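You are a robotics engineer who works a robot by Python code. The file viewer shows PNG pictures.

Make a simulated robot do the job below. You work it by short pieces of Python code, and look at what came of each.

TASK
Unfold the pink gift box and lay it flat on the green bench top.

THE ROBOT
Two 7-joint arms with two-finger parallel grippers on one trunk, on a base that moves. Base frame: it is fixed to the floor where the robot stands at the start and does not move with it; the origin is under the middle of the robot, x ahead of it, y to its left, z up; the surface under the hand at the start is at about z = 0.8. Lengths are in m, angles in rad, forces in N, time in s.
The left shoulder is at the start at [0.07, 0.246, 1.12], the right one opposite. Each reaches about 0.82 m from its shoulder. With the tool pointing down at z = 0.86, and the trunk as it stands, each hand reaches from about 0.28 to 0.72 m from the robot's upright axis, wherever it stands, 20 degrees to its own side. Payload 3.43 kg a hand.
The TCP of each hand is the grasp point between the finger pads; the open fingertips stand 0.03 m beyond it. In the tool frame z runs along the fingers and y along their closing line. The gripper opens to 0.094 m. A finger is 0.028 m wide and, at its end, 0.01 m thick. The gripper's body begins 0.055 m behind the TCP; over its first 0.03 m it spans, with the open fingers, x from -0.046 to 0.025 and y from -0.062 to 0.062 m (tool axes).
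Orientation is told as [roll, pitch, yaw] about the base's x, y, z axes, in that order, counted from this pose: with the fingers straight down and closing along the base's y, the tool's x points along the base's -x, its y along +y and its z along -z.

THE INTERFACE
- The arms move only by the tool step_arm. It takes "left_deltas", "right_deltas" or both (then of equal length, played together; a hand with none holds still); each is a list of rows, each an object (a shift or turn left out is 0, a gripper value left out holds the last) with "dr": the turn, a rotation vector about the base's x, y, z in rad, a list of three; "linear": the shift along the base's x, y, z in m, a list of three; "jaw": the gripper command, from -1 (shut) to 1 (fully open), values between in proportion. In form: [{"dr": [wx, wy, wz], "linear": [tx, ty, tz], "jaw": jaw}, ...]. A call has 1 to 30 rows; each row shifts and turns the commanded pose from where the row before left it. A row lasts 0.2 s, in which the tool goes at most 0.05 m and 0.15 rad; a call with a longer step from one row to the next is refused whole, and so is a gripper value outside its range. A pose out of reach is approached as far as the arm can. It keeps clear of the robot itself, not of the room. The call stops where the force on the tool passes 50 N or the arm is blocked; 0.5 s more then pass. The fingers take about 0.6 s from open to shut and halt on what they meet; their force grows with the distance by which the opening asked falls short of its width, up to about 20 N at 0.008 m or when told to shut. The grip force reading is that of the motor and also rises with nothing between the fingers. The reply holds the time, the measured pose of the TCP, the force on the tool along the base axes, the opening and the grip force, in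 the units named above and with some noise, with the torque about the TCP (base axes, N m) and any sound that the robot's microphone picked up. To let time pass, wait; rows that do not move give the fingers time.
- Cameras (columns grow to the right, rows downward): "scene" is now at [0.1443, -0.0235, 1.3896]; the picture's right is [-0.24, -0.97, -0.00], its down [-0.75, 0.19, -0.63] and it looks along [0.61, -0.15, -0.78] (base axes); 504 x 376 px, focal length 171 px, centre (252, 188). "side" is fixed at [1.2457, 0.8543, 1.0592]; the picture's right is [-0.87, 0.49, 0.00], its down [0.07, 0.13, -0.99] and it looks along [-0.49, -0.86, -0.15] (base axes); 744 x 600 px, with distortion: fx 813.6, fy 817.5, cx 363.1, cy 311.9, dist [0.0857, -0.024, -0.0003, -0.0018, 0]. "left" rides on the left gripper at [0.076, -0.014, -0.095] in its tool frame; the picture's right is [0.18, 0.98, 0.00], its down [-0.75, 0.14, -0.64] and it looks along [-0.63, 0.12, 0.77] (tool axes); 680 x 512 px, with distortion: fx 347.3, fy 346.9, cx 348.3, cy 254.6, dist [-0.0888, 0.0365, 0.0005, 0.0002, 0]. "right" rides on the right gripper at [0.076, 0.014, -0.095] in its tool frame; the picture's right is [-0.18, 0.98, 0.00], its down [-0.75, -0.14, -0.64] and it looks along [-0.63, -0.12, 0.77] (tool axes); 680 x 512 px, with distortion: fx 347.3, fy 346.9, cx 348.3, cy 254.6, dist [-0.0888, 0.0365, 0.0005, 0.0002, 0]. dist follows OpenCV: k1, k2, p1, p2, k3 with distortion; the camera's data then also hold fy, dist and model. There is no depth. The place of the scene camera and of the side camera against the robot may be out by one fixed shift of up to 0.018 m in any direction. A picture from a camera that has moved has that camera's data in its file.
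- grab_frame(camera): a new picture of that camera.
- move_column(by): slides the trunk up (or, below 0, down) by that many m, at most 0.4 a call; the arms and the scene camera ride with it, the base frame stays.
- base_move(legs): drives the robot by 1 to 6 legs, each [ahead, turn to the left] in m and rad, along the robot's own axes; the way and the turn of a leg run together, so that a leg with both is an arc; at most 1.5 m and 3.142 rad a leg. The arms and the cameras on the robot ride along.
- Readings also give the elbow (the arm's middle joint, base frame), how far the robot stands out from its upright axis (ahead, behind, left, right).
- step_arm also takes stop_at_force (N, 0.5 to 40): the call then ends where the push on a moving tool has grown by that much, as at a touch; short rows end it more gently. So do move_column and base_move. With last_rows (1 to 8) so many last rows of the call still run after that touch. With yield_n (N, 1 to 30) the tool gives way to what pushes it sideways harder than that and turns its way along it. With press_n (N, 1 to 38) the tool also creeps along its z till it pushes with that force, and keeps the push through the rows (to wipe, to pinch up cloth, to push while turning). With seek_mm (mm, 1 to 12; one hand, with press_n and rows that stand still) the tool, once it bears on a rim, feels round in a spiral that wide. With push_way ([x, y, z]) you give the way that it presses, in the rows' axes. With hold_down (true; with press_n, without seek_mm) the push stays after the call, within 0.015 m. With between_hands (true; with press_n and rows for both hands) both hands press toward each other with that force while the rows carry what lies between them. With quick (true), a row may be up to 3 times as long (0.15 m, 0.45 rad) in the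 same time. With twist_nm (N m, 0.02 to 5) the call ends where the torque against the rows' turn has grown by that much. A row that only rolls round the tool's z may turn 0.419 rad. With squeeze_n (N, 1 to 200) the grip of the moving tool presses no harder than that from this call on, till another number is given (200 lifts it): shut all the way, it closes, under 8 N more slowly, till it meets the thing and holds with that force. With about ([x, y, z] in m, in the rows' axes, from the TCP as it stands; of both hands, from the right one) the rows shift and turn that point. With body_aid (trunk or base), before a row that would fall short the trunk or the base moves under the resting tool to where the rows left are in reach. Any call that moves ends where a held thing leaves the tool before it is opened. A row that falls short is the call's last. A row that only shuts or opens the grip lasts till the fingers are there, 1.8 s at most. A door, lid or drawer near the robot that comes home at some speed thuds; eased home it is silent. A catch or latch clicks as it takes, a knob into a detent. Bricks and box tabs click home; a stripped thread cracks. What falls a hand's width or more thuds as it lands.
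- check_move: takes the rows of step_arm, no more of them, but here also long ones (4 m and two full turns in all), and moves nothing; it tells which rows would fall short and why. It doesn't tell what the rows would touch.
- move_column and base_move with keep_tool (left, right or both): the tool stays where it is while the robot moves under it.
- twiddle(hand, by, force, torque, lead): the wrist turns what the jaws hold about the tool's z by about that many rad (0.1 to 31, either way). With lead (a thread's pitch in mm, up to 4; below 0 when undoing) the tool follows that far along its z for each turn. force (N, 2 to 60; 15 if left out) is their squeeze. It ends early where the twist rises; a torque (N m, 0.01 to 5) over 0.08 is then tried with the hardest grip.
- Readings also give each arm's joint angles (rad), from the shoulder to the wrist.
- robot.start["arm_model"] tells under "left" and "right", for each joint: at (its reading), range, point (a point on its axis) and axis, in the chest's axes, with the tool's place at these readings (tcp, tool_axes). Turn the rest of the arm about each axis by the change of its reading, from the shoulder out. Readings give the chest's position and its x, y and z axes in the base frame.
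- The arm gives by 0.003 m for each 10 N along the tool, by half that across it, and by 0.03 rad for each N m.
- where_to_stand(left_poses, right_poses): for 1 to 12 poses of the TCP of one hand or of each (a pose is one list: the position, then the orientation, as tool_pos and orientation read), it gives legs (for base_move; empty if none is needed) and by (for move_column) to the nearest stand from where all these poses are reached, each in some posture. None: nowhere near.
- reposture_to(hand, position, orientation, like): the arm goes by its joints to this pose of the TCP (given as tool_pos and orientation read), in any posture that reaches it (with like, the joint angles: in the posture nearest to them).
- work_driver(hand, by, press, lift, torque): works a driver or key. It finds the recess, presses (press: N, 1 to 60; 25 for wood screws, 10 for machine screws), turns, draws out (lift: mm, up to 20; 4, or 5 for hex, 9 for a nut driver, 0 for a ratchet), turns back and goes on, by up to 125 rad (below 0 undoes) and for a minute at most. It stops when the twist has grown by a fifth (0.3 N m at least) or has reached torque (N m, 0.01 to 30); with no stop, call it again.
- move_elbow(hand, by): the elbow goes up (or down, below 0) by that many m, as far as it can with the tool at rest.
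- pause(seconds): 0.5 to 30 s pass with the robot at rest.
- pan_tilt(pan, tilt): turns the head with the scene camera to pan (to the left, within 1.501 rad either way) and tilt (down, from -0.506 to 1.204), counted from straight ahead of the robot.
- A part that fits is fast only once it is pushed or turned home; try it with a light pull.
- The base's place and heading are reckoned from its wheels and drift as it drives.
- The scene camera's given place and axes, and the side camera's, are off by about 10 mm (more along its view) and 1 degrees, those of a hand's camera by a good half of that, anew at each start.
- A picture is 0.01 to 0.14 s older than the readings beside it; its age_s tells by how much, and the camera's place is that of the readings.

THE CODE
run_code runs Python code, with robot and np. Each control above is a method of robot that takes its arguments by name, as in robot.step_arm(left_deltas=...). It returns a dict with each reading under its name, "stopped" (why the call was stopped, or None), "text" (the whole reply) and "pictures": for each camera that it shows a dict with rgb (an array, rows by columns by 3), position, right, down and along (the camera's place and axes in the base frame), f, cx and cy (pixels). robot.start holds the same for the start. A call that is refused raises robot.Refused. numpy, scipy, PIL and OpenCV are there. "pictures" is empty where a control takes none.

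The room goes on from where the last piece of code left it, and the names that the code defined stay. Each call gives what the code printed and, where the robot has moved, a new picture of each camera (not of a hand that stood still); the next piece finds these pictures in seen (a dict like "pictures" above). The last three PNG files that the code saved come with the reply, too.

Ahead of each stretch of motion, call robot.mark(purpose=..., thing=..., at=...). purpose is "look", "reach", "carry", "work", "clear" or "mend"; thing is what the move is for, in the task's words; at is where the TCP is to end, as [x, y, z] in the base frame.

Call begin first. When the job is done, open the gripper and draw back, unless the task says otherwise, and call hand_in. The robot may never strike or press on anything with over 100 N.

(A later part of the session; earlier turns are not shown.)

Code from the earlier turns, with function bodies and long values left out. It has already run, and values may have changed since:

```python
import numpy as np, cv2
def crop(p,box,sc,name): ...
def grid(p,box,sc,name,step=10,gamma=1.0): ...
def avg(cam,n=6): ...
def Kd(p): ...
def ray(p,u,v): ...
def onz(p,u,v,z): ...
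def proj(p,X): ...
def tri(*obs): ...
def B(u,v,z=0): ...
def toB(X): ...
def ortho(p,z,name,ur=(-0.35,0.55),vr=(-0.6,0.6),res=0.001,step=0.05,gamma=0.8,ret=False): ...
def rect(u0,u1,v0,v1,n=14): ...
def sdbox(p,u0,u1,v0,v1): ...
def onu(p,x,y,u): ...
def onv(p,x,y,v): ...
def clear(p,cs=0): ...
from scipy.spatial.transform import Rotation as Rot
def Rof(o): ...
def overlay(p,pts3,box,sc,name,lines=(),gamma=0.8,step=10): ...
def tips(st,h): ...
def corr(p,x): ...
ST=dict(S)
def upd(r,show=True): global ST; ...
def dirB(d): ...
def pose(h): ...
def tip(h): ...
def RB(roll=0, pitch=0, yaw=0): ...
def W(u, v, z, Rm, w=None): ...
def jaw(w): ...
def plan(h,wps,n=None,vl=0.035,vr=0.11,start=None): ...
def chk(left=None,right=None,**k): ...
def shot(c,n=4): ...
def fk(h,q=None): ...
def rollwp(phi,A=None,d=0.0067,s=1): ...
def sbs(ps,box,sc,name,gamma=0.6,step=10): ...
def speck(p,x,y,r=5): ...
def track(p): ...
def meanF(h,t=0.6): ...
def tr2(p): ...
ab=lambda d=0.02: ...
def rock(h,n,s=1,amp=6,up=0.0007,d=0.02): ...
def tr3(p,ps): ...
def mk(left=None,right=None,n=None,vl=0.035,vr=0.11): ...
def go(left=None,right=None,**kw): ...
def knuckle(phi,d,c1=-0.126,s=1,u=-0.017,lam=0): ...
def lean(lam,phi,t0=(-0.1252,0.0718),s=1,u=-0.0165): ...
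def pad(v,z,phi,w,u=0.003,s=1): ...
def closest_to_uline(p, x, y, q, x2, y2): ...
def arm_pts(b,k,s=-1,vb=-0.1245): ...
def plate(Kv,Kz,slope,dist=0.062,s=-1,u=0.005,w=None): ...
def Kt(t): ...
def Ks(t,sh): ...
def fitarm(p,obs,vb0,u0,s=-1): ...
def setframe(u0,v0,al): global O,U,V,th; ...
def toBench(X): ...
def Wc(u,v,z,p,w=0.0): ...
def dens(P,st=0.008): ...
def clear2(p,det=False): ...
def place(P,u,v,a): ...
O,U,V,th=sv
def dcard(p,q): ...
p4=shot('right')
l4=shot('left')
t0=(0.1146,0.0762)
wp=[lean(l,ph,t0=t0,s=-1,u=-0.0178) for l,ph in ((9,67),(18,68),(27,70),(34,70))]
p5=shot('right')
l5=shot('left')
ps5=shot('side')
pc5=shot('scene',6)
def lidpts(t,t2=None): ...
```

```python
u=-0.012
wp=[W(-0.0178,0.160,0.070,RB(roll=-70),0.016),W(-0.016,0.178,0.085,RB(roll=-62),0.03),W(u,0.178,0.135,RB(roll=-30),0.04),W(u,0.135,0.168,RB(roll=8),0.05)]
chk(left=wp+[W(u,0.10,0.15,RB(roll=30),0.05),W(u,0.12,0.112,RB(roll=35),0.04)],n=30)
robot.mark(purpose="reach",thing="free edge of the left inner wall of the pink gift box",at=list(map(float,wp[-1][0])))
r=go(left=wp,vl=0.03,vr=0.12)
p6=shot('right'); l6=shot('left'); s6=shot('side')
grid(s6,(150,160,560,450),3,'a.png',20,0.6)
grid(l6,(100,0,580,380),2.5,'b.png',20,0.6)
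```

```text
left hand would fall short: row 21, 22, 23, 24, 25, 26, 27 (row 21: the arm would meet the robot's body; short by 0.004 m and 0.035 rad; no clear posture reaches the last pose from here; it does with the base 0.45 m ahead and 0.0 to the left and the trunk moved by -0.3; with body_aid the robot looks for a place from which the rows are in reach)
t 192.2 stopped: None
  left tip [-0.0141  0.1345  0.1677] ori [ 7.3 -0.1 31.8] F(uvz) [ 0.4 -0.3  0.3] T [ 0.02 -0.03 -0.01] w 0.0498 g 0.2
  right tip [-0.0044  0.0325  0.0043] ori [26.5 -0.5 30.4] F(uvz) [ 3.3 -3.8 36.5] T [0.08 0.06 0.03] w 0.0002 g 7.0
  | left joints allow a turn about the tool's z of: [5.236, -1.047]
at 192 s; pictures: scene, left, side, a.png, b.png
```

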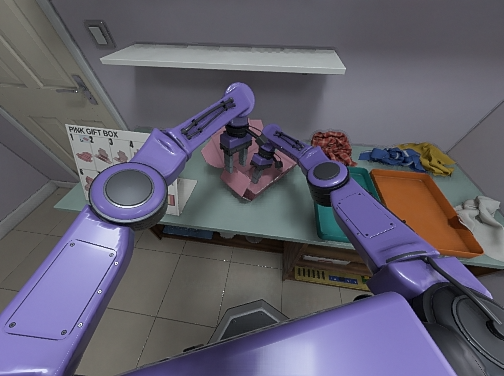

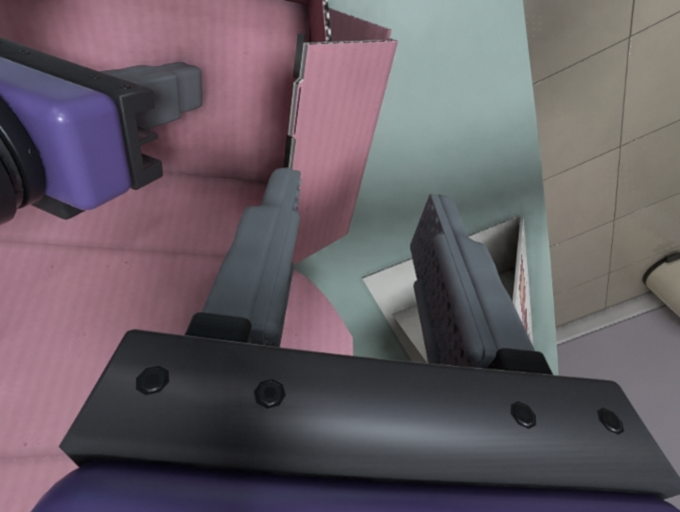

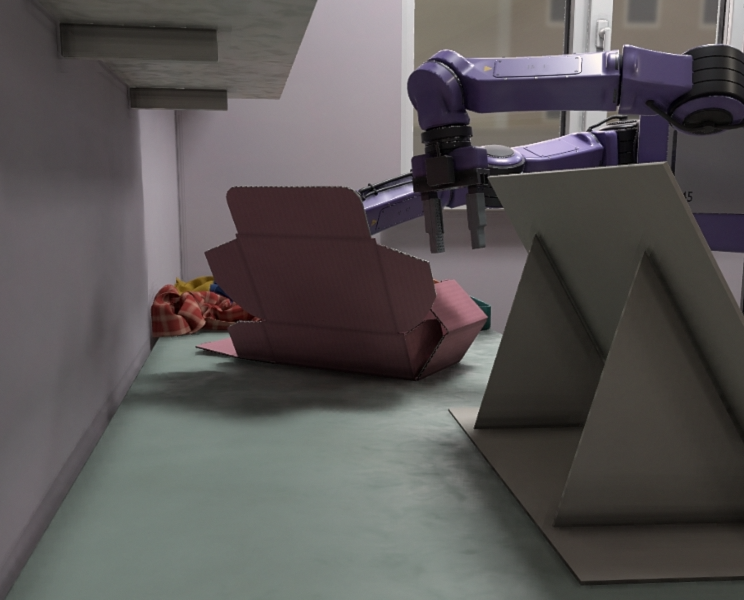

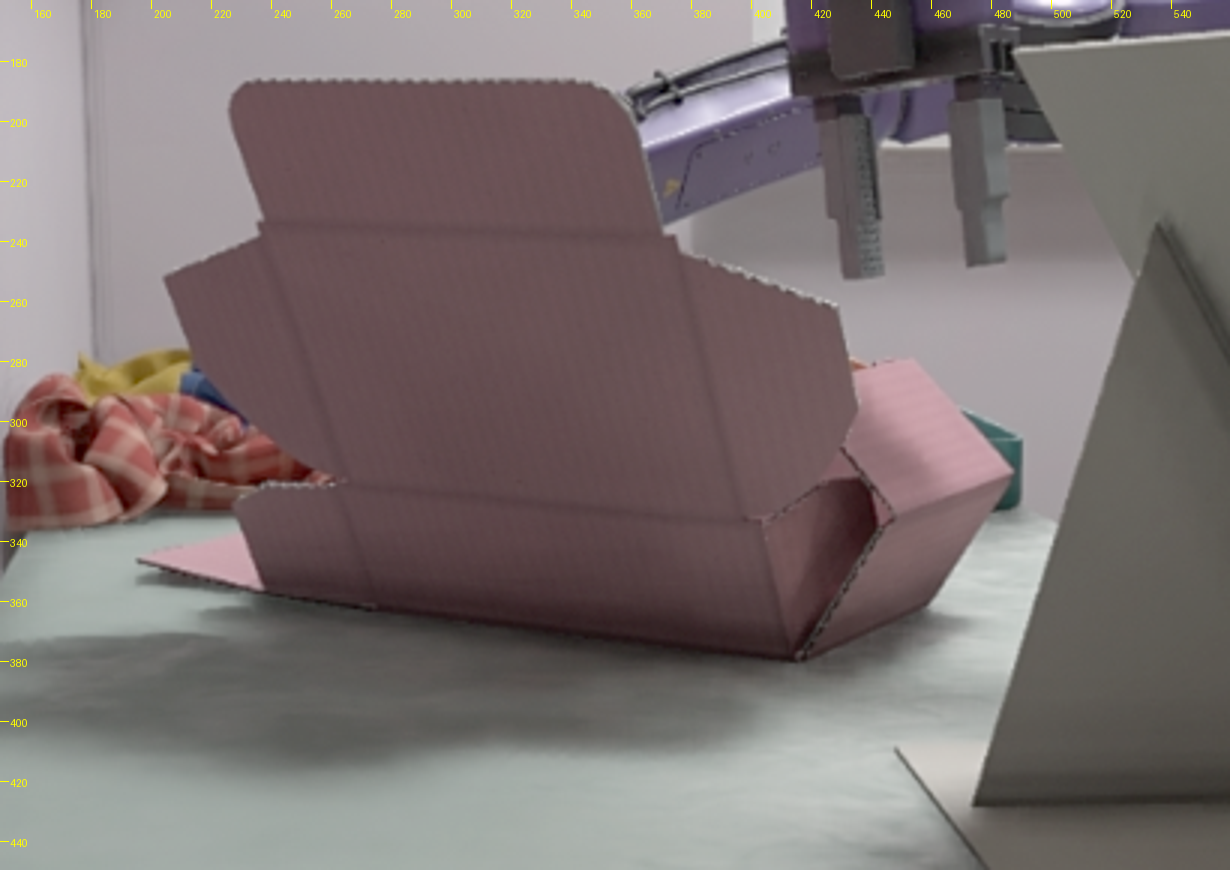

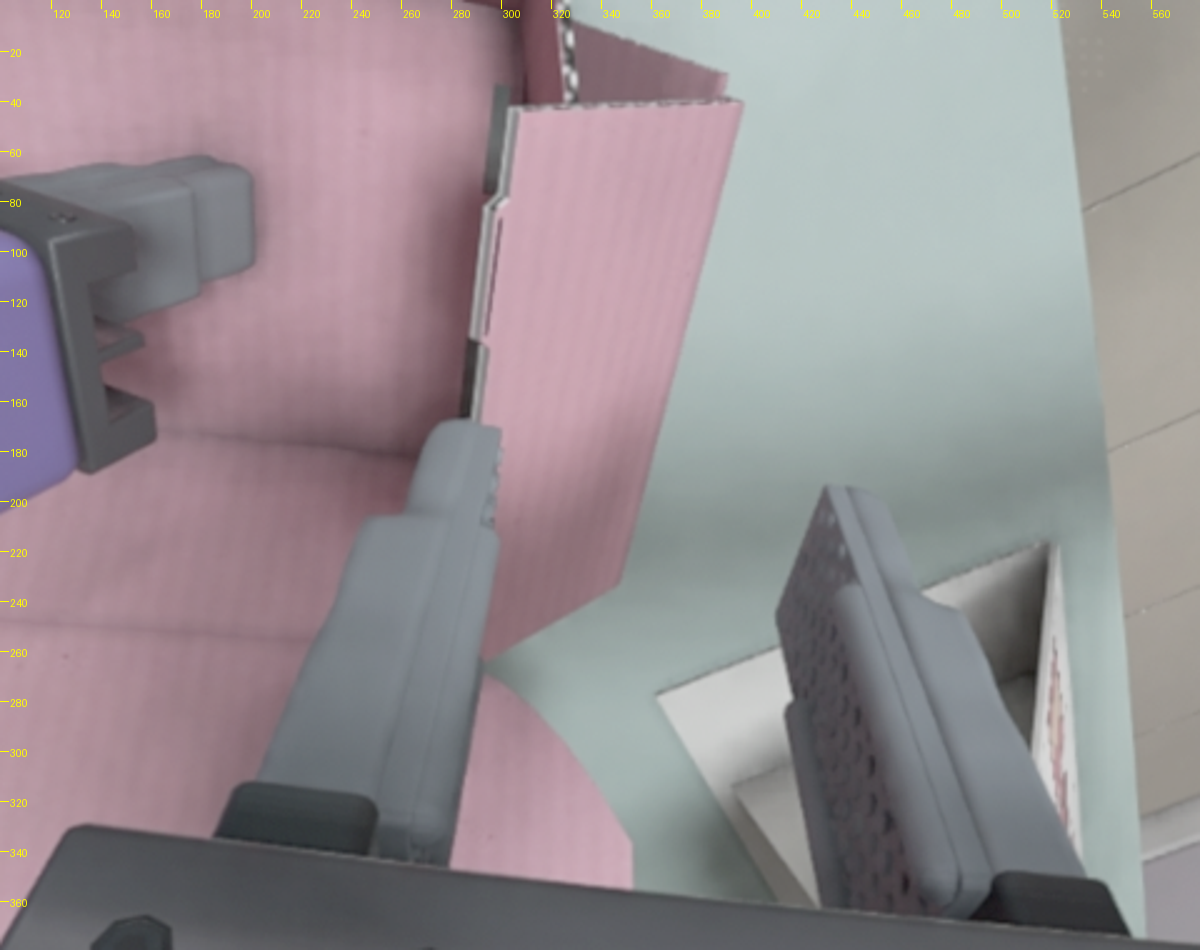

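```python
for nm,(x,y),u in (('e front',(305,43),-0.0635),('c2 front',(396,40),-0.0635),('c1 front',(390,29),-0.070),('c2 back',(347,234),0.0675)):
    print(nm,onu(l6,x,y,u).round(4))
print('tri e front',toB(tri((l6,305,43),(s6,453,279.5))[0]),'tri c2 front',toB(tri((l6,396,40),(s6,487,317))[0]),'c2 back',toB(tri((l6,347,234),(s6,447.5,332))[0]))
print(ST['left_joint angles'])
def RT(roll,tp=0):  # roll about U, then a turn about the tool's own closing line (tp<0: tips forward)
    return Rot.from_rotvec(U*np.radians(roll)).as_matrix()@RB(pitch=tp)
for tp in (0,-15,-30):
  for ro in (10,20,30,40):
    r=robot.check_move(**mk(left=[W(-0.005,0.105,0.135,RT(ro,tp),0.05),W(-0.005,0.115,0.11,RT(ro,tp),0.05)],n=10)); print(tp,ro,r['text'][:150] if isinstance(r,dict) else r[:150])
```

```text
e front [-0.0635  0.108   0.115 ]
c2 front [-0.0635  0.1666  0.0436]
c1 front [-0.07    0.1577  0.0578]
c2 back [0.0675 0.1563 0.076 ]
tri e front [-0.0654  0.1058  0.131 ] tri c2 front [-0.0675  0.157   0.0792] c2 back [0.0672 0.1544 0.0774]
[1.805, -0.328, 1.194, 0.478, -0.384, -2.096, 2.032]
0 10 left hand would fall short: row 2, 3, 4, 5, 6 (row 2: the arm would meet the robot's body; short by 0.005 m and 0.0 rad; no clear posture reaches the 
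0 20 left hand would fall short: row 2, 3, 4, 5, 6, 7 (row 2: joint 2 at its end (1 is at the shoulder); short by 0.006 m and 0.035 rad; no clear posture r
0 30 left hand would fall short: row 2, 3, 4, 5, 6, 7, 8 (row 2: joint 2 at its end (1 is at the shoulder); short by 0.006 m and 0.035 rad; no clear postur
0 40 left hand would fall short: row 2, 3, 4, 5, 6, 7, 8 (row 2: joint 2 at its end (1 is at the shoulder); short by 0.006 m and 0.052 rad; no clear postur
-15 10 left hand would fall short: row 5, 7 (row 5: joint 2 at its end (1 is at the shoulder); short by 0.007 m and 0.035 rad; another posture of the arm rea
-15 20 left hand would fall short: row 2, 3, 4, 5, 6, 7, 8 (row 2: the arm would meet the robot's body; short by 0.005 m and 0.035 rad; no clear posture reac
-15 30 left hand would fall short: row 2, 3, 4, 5, 6, 7, 8 (row 2: joint 2 at its end (1 is at the shoulder); short by 0.006 m and 0.052 rad; no clear postur
-15 40 left hand would fall short: row 2, 3, 4, 5, 6, 7, 8 (row 2: joint 2 at its end (1 is at the shoulder); short by 0.006 m and 0.07 rad; no clear posture
-30 10 every row is in reach
-30 20 left hand would fall short: row 3, 4, 5, 6, 7, 8 (row 3: the arm would meet the robot's body; short by 0.006 m and 0.07 rad; no clear posture reaches 
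-30 30 left hand would fall short: row 2, 3, 4, 5, 6, 7, 8 (row 2: joint 2 at its end (1 is at the shoulder); short by 0.006 m and 0.07 rad; no clear posture
-30 40 left hand would fall short: row 2, 3, 4, 5, 6, 7, 8, 9 (row 2: the arm would meet the robot's body; short by 0.006 m and 0.07 rad; no clear posture re
at 192 s; pictures: scene, side
```

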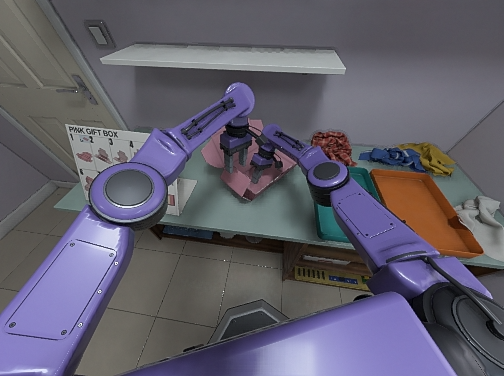

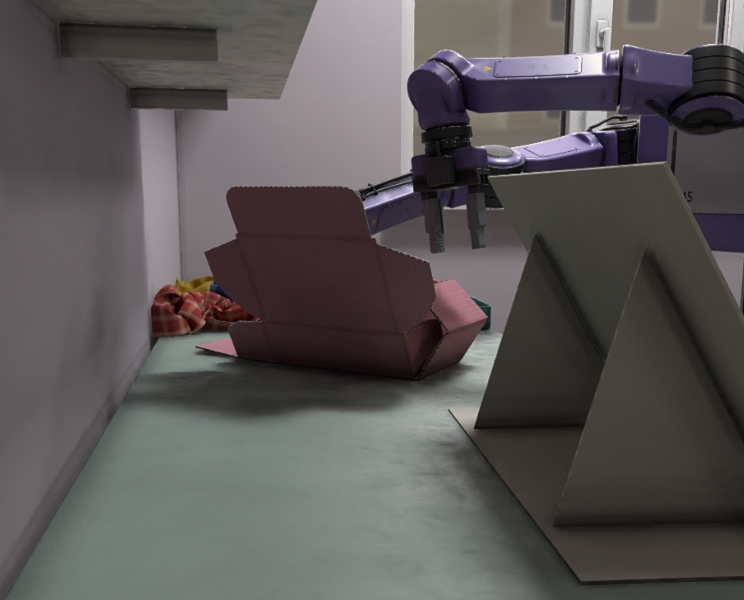

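```python
grid(p6,(440,0,680,340),3,'a.png',20,0.55)
def earpts(side,t,e,s=1):
    # side +1 back / -1 front wall, t lean (deg), e: ear swing out from folded (deg); corners: hinge bottom, hinge top, tip top, tip bottom
    t=np.radians(t);e=np.radians(e); up=np.array([side*np.sin(t),0,np.cos(t)]); inn=np.array([-side*np.cos(t),0,np.sin(t)])
    h=np.array([0.002+side*0.073,s*0.113,0.001]); d=inn*np.cos(e)+np.array([0,s,0])*np.sin(e)
    return np.array([h+0.003*up,h+0.074*up,h+0.074*up+0.064*d,h+0.012*up+0.064*d])
for side,t,e in ((1,28,15),(1,28,0),(-1,12,15),(-1,17,15)):
    E=earpts(side,t,e); print(side,t,e,E[2:].round(3).tolist(),proj(p6,np.array([B(*x) for x in E])).round(0).tolist())
```

```text
1 28 15 [[0.055, 0.13, 0.095], [0.026, 0.13, 0.041]] [[490.0, 264.0], [564.0, 366.0], [681.0, 330.0], [580.0, 215.0]]
1 28 0 [[0.053, 0.113, 0.096], [0.024, 0.113, 0.042]] [[490.0, 264.0], [564.0, 366.0], [660.0, 349.0], [558.0, 227.0]]
-1 12 15 [[-0.026, 0.13, 0.086], [-0.013, 0.13, 0.026]] [[515.0, -31.0], [993.0, -313.0], [783.0, 135.0], [569.0, 127.0]]
-1 17 15 [[-0.034, 0.13, 0.09], [-0.015, 0.13, 0.031]] [[515.0, -31.0], [1086.0, -455.0], [833.0, 106.0], [580.0, 124.0]]
at 192 s; pictures: a.png
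```

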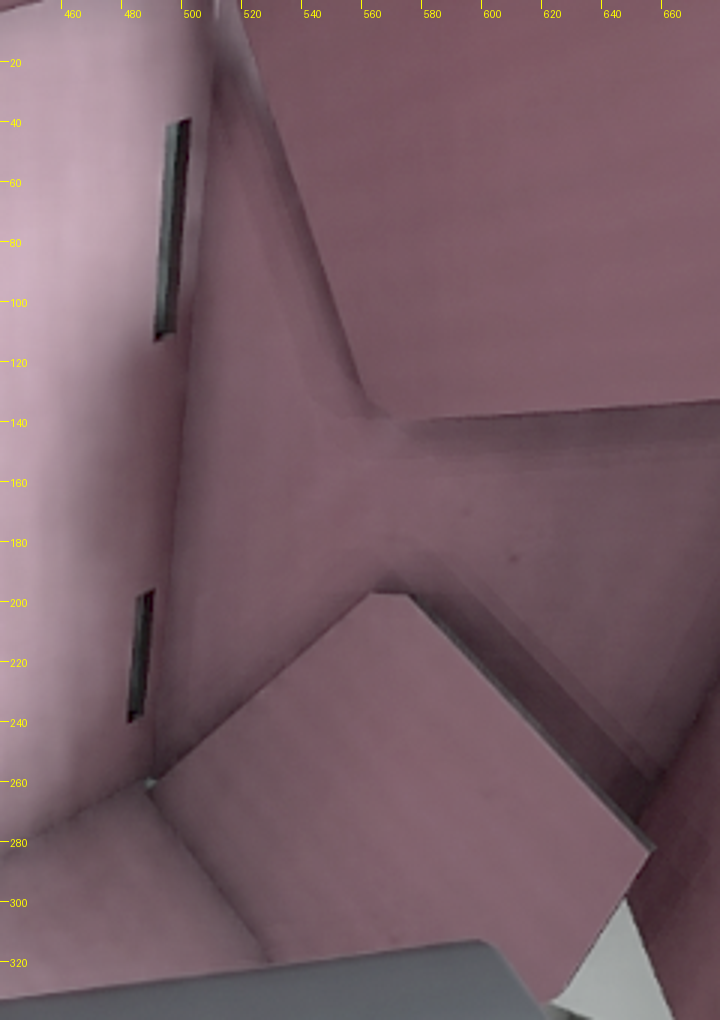

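```python
print([onv(p6,x,y,v).round(3) for x,y,v in ((657,283,0.125),(575,198,0.125),(572,140,0.125),(680,133,0.125))])
VB=0.1155
def slot(b,k,d=0.02,u=0.004,w=0.005):
    c1,c2,e=arm_pts(np.radians(b),np.radians(k),1,VB); a=np.radians(b+k)
    return W(u,c2[0]+d*np.cos(a),c2[1]+d*np.sin(a),RB(roll=b+k-90),w)
wp=[W(-0.003,0.133,0.145,RB(roll=5),0.068),W(0.004,0.133,0.11,RB(roll=4),0.068),W(0.004,0.134,0.074,RB(roll=4),0.068)]
wp2=[slot(57,36)]
r=robot.check_move(**mk(left=wp+wp2,n=14)); print(r['text'] if isinstance(r,dict) else r)
r=robot.check_move(**mk(left=wp+wp2+[slot(60,10),slot(62,-20),slot(62,-47),slot(45,-20),slot(30,-8)],n=30,vr=0.2)); print(r['text'] if isinstance(r,dict) else r)
```

```text
[array([0.035, 0.125, 0.081]), array([0.015, 0.125, 0.039]), array([-0.01 ,  0.125,  0.031]), array([-0.023,  0.125,  0.067])]
every row is in reach
every row is in reach
at 192 s; pictures: scene, side
```

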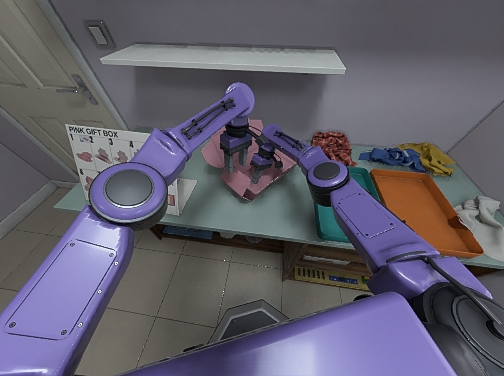

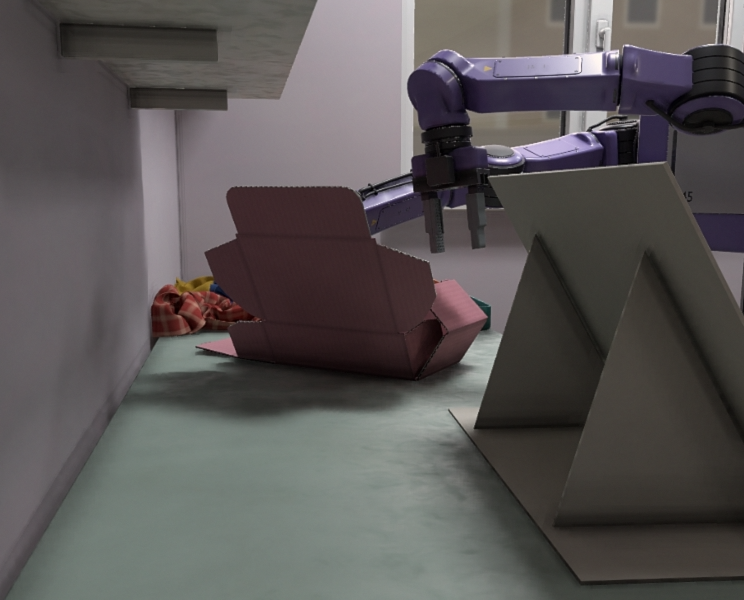

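```python
robot.mark(purpose="reach",thing="left inner wall of the pink gift box",at=list(map(float,wp[-1][0])))
r=go(left=wp,n=7)
if not r['stopped'] and np.linalg.norm(r['left_ft_force'])<3:
    robot.mark(purpose="work",thing="left inner wall of the pink gift box (stand it upright)",at=list(map(float,wp2[-1][0])))
    r=go(left=wp2,n=7)
p7=shot('right'); l7=shot('left'); s7=shot('side')
grid(s7,(100,160,560,450),2.8,'a.png',20,0.6)
grid(l7,(100,0,580,380),2.5,'b.png',20,0.6)
```

```text
t 194.3 stopped: None
  left tip [0.003  0.133  0.0741] ori [ 3.2 -0.3 32. ] F(uvz) [-0.1  0.1  0.7] T [-0.03  0.01  0.02] w 0.0678 g 0.0
  right tip [-0.0044  0.0325  0.0043] ori [26.5 -0.5 30.4] F(uvz) [ 3.4 -3.  36.1] T [0.13 0.02 0.02] w 0.0002 g 7.4
  | left joints allow a turn about the tool's z of: [5.061, -1.222]
t 196.2 stopped: None
  left tip [0.0022 0.1545 0.0886] ori [ 2.4  0.  31.6] F(uvz) [-0.4 -2.  -5.9] T [-0.12 -0.06 -0.09] w 0.0071 g 6.1
  right tip [-0.0045  0.0325  0.0042] ori [26.7 -0.5 30.4] F(uvz) [ 4.3 -2.8 35.7] T [ 0.11 -0.02  0.  ] w 0.0002 g 7.4
  | left joints allow a turn about the tool's z of: [5.236, -1.396]
at 196 s; pictures: scene, left, side, a.png, b.png
```

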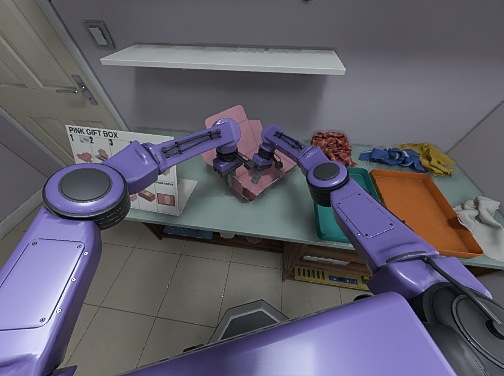

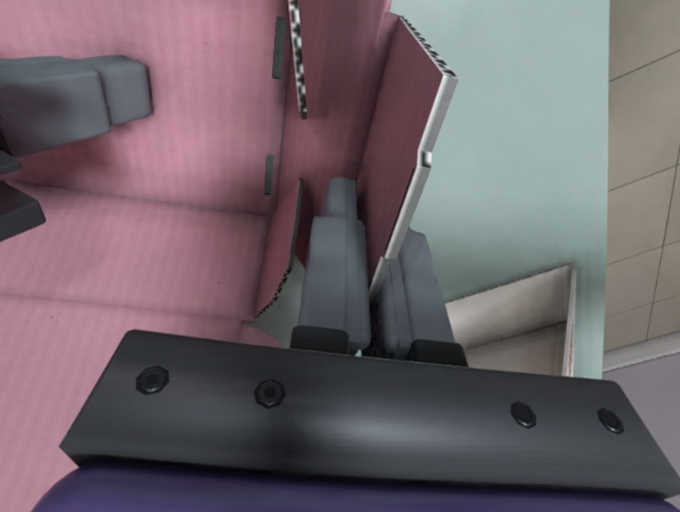

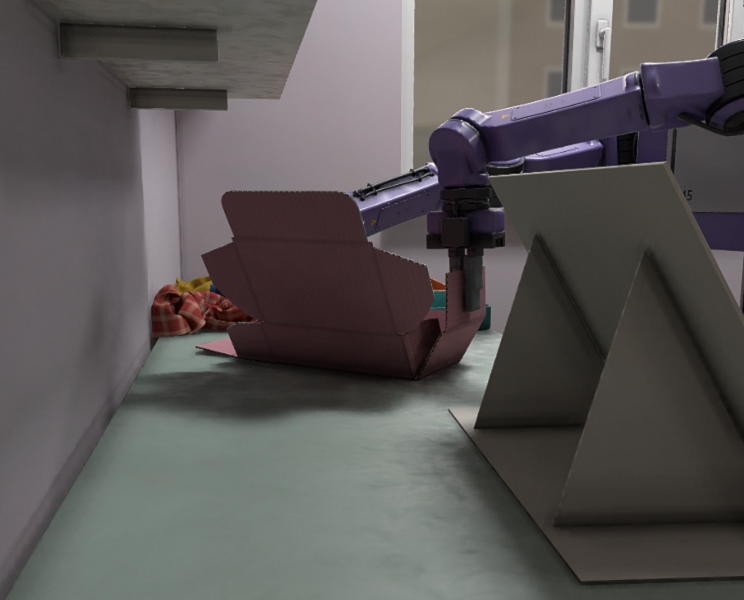

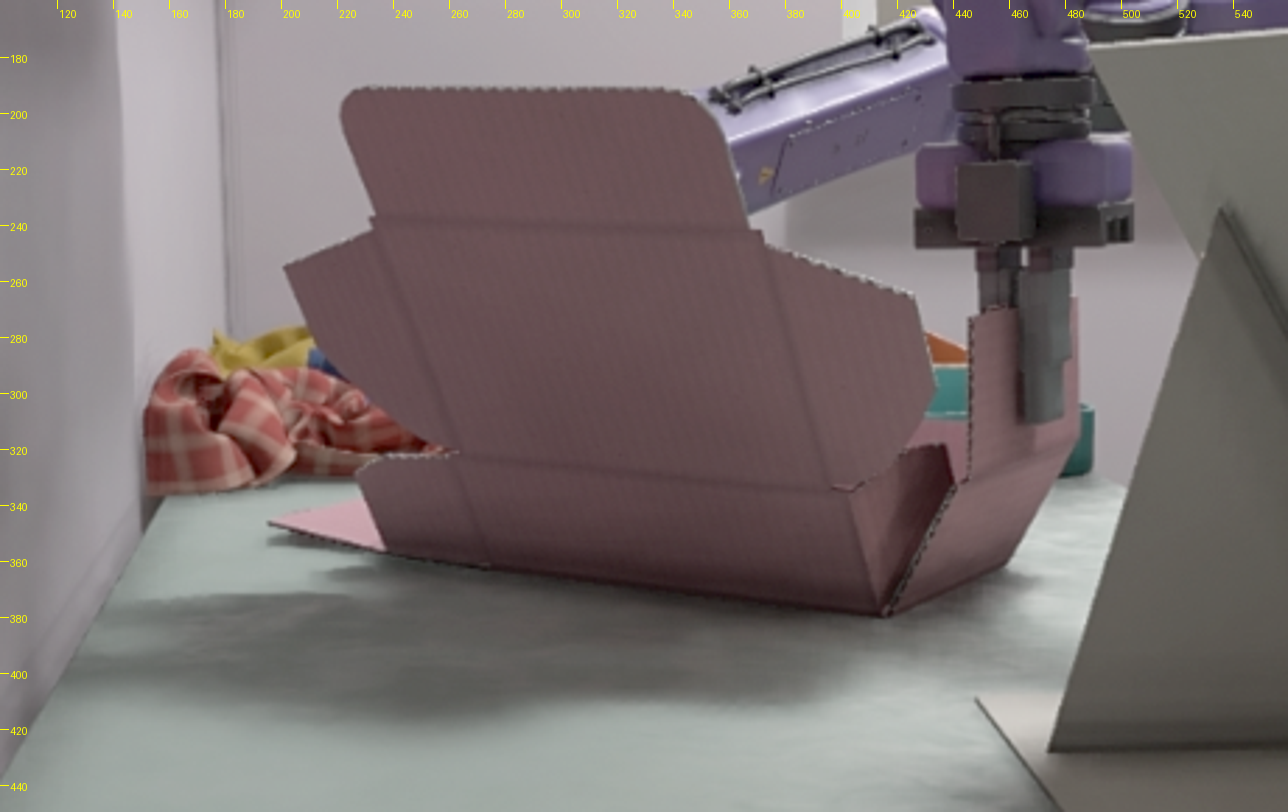

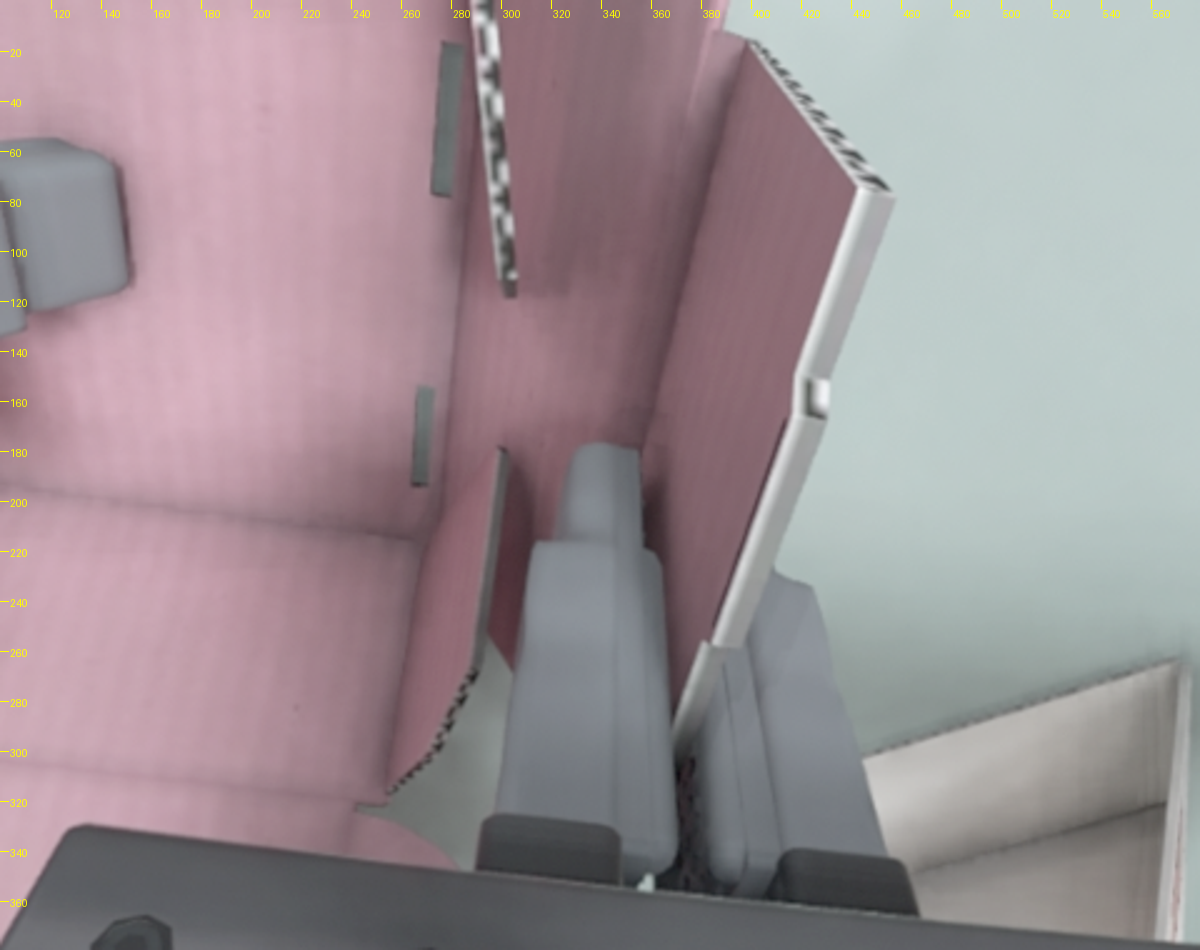

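```python
def slot(b,k,d=0.02,u=0.002,w=0.0105,lead=8,off=0.004):
    c1,c2,e=arm_pts(np.radians(b),np.radians(k),1,VB); a=np.radians(b+k)
    return W(u,c2[0]+d*np.cos(a)-off*np.sin(a),c2[1]+d*np.sin(a)+off*np.cos(a),RB(roll=b+k-90-lead),w)
wp=[slot(59,32,lead=3,off=0.002),slot(62,15),slot(65,-5),slot(67,-25),slot(67,-46)]
print([toB(a+0.03*b[:,2]).round(3).tolist() for a,b,_ in wp])
r=robot.check_move(**mk(left=wp,n=18)); print(r['text'] if isinstance(r,dict) else r)
robot.mark(purpose="work",thing="left inner wall of the pink gift box (bend its double crease open)",at=list(map(float,wp[-1][0])))
r=go(left=wp,n=18)
p8=shot('right'); l8=shot('left'); s8=shot('side')
grid(s8,(100,160,560,450),2.8,'a.png',20,0.6)
grid(l8,(200,0,600,340),3,'b.png',20,0.6)
```

```text
[[0.002, 0.154, 0.093], [0.002, 0.154, 0.095], [0.002, 0.157, 0.096], [0.002, 0.161, 0.093], [0.002, 0.167, 0.087]]
every row is in reach
t 201.4 stopped: None
  left tip [0.0027 0.1646 0.0855] ori [-77.3   0.1  31.6] F(uvz) [-2.5  1.4 -0.4] T [ 0.03 -0.04 -0.04] w 0.0108 g 0.8
  right tip [-0.0045  0.0326  0.0043] ori [26.5 -0.6 30.5] F(uvz) [ 4.7 -3.4 32.8] T [ 0.07 -0.04  0.  ] w 0.0002 g 7.2
  | left joints allow a turn about the tool's z of: [5.411, -1.745]
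at 201 s; pictures: scene, left, side, a.png, b.png
```

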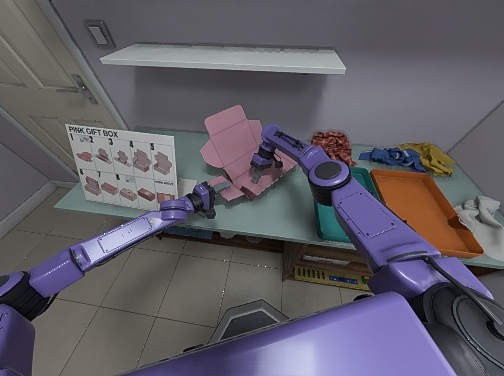

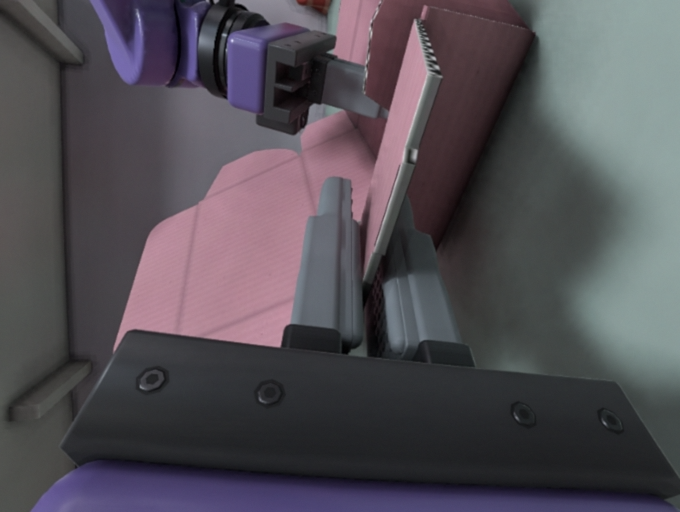

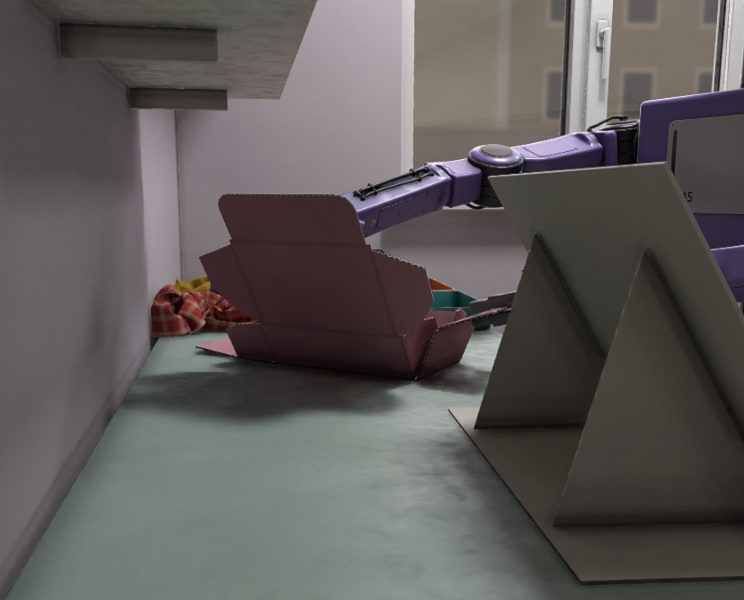

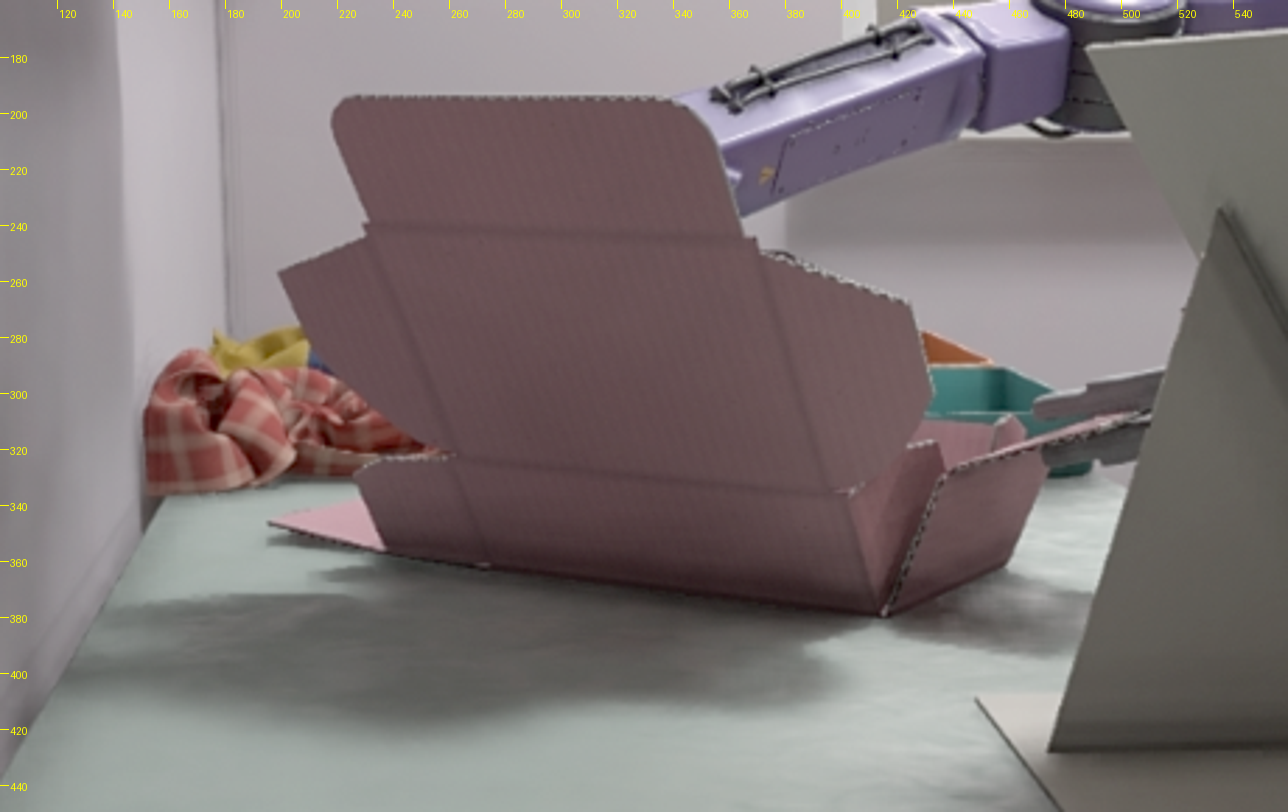

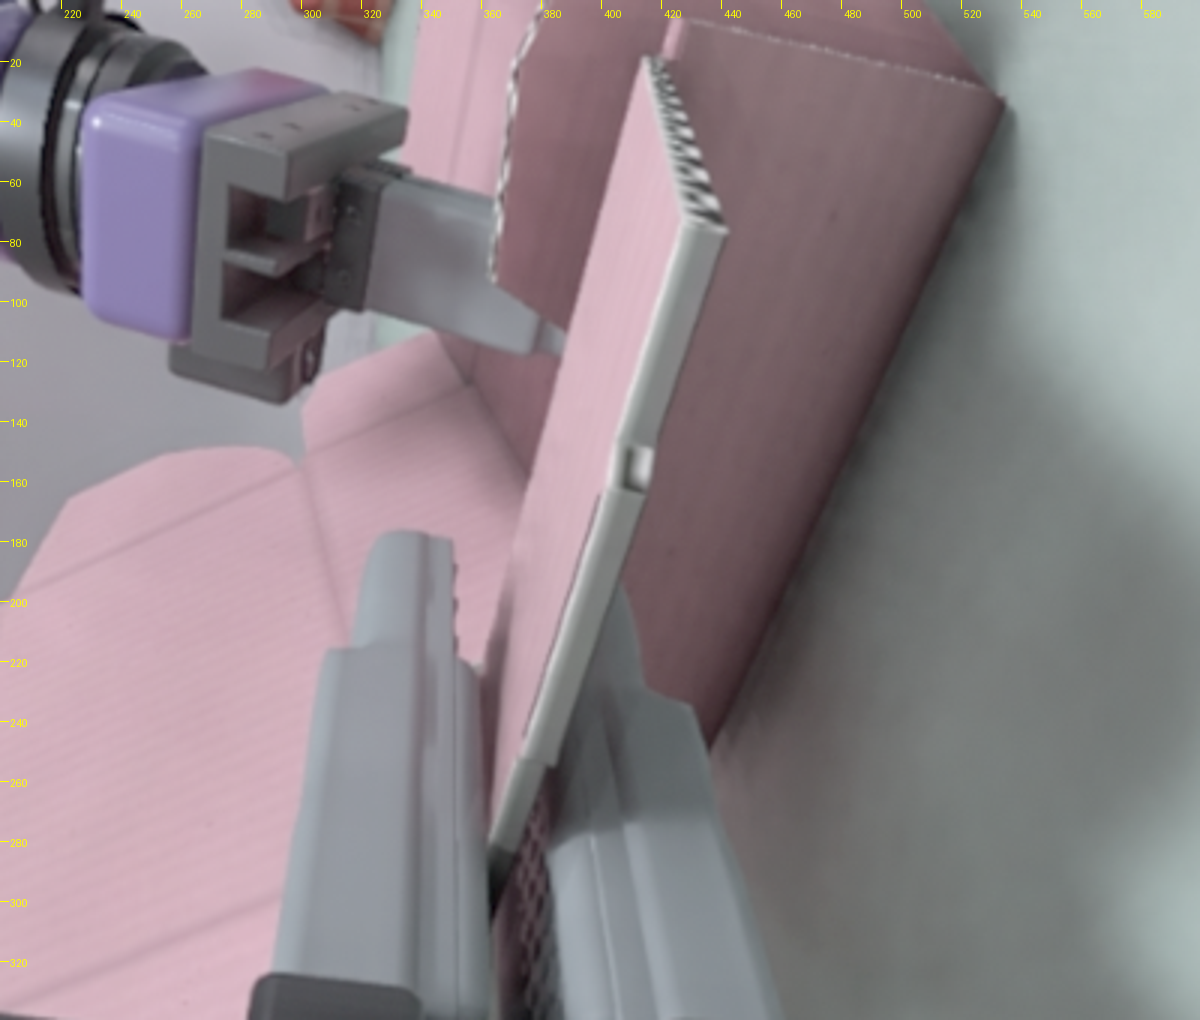

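```python
x=fitarm(l8,[('b',-0.072,(533,33)),('c1',-0.072,(427,7)),('c2',-0.0655,(417,20)),('e',-0.0655,(434,76))],VB,0.002,s=1)
def upad(ang,R,roll,w,u=0.002):
    a=np.radians(ang); f=np.radians(-roll); P=np.array([VB+R*np.cos(a),0.002+R*np.sin(a)])
    return W(u,P[0]+np.cos(f)*w/2,P[1]-np.sin(f)*w/2,RB(roll=roll),w)
wp=[upad(48,0.106,-66,0.014),upad(34,0.111,-50,0.03),upad(20,0.115,-28,0.046),upad(9,0.117,-8,0.054),upad(3,0.117,1,0.055),upad(-0.4,0.117,3,0.055)]
print([toB(a+0.03*b[:,2]).round(3).tolist() for a,b,_ in wp])
r=robot.check_move(**mk(left=wp,n=19)); print(r['text'] if isinstance(r,dict) else r)
```

```text
b,c [ 67.0368 -48.6003] [-0.0025  0.0016] [ 1.4 -0.5  0.3  1.3 -1.9  9.   1.3 -5.1 -0.6  0.4]
[[0.002, 0.189, 0.074], [0.002, 0.217, 0.053], [0.002, 0.244, 0.031], [0.002, 0.258, 0.017], [0.002, 0.26, 0.009], [0.002, 0.26, 0.003]]
every row is in reach
at 201 s; pictures: scene, side
```

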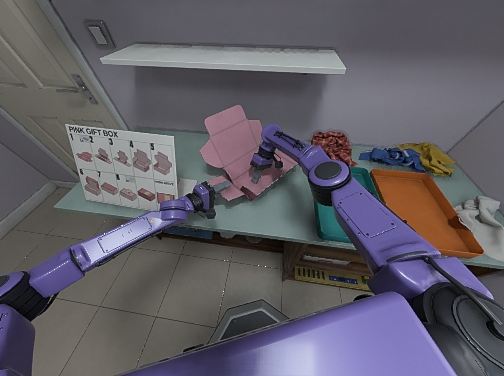

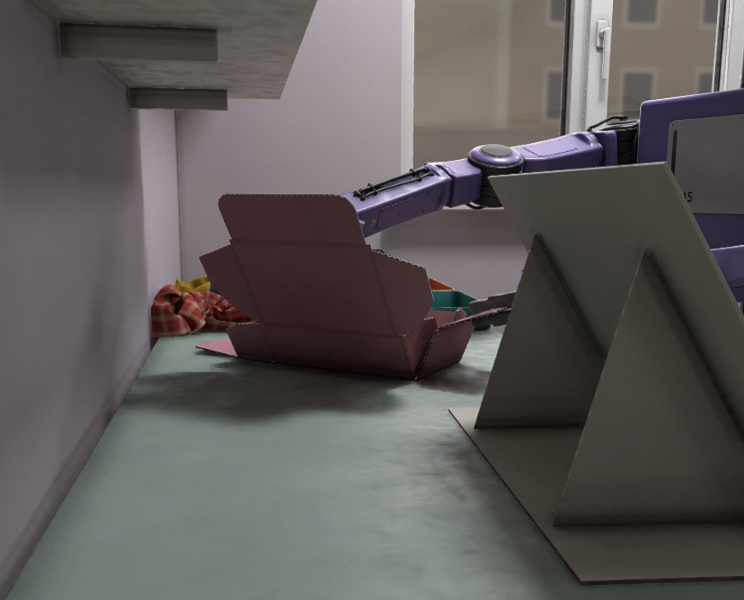

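```python
robot.mark(purpose="work",thing="left side wall of the pink gift box (lay it flat)",at=list(map(float,wp[-1][0])))
r=go(left=wp,n=19)
p9=shot('right'); l9=shot('left'); s9=shot('side')
grid(s9,(100,160,600,450),2.6,'a.png',20,0.6)
grid(l9,(0,0,680,380),2,'b.png',20,0.6)
grid(p9,(400,0,680,340),3,'c.png',20,0.6)
```

```text
t 205.7 stopped: None
  left tip [0.0025 0.2565 0.004 ] ori [ 2.1 -0.2 31.8] F(uvz) [1.  0.5 8.7] T [-0.26  0.    0.  ] w 0.0537 g 0.0
  right tip [-0.0046  0.0326  0.0043] ori [26.5 -0.6 30.5] F(uvz) [ 5.6 -4.3 32.9] T [ 0.02 -0.1   0.09] w 0.0002 g 7.0
  | left joints allow a turn about the tool's z of: [5.236, -1.745]
at 206 s; pictures: scene, left, side, a.png, b.png, c.png
```

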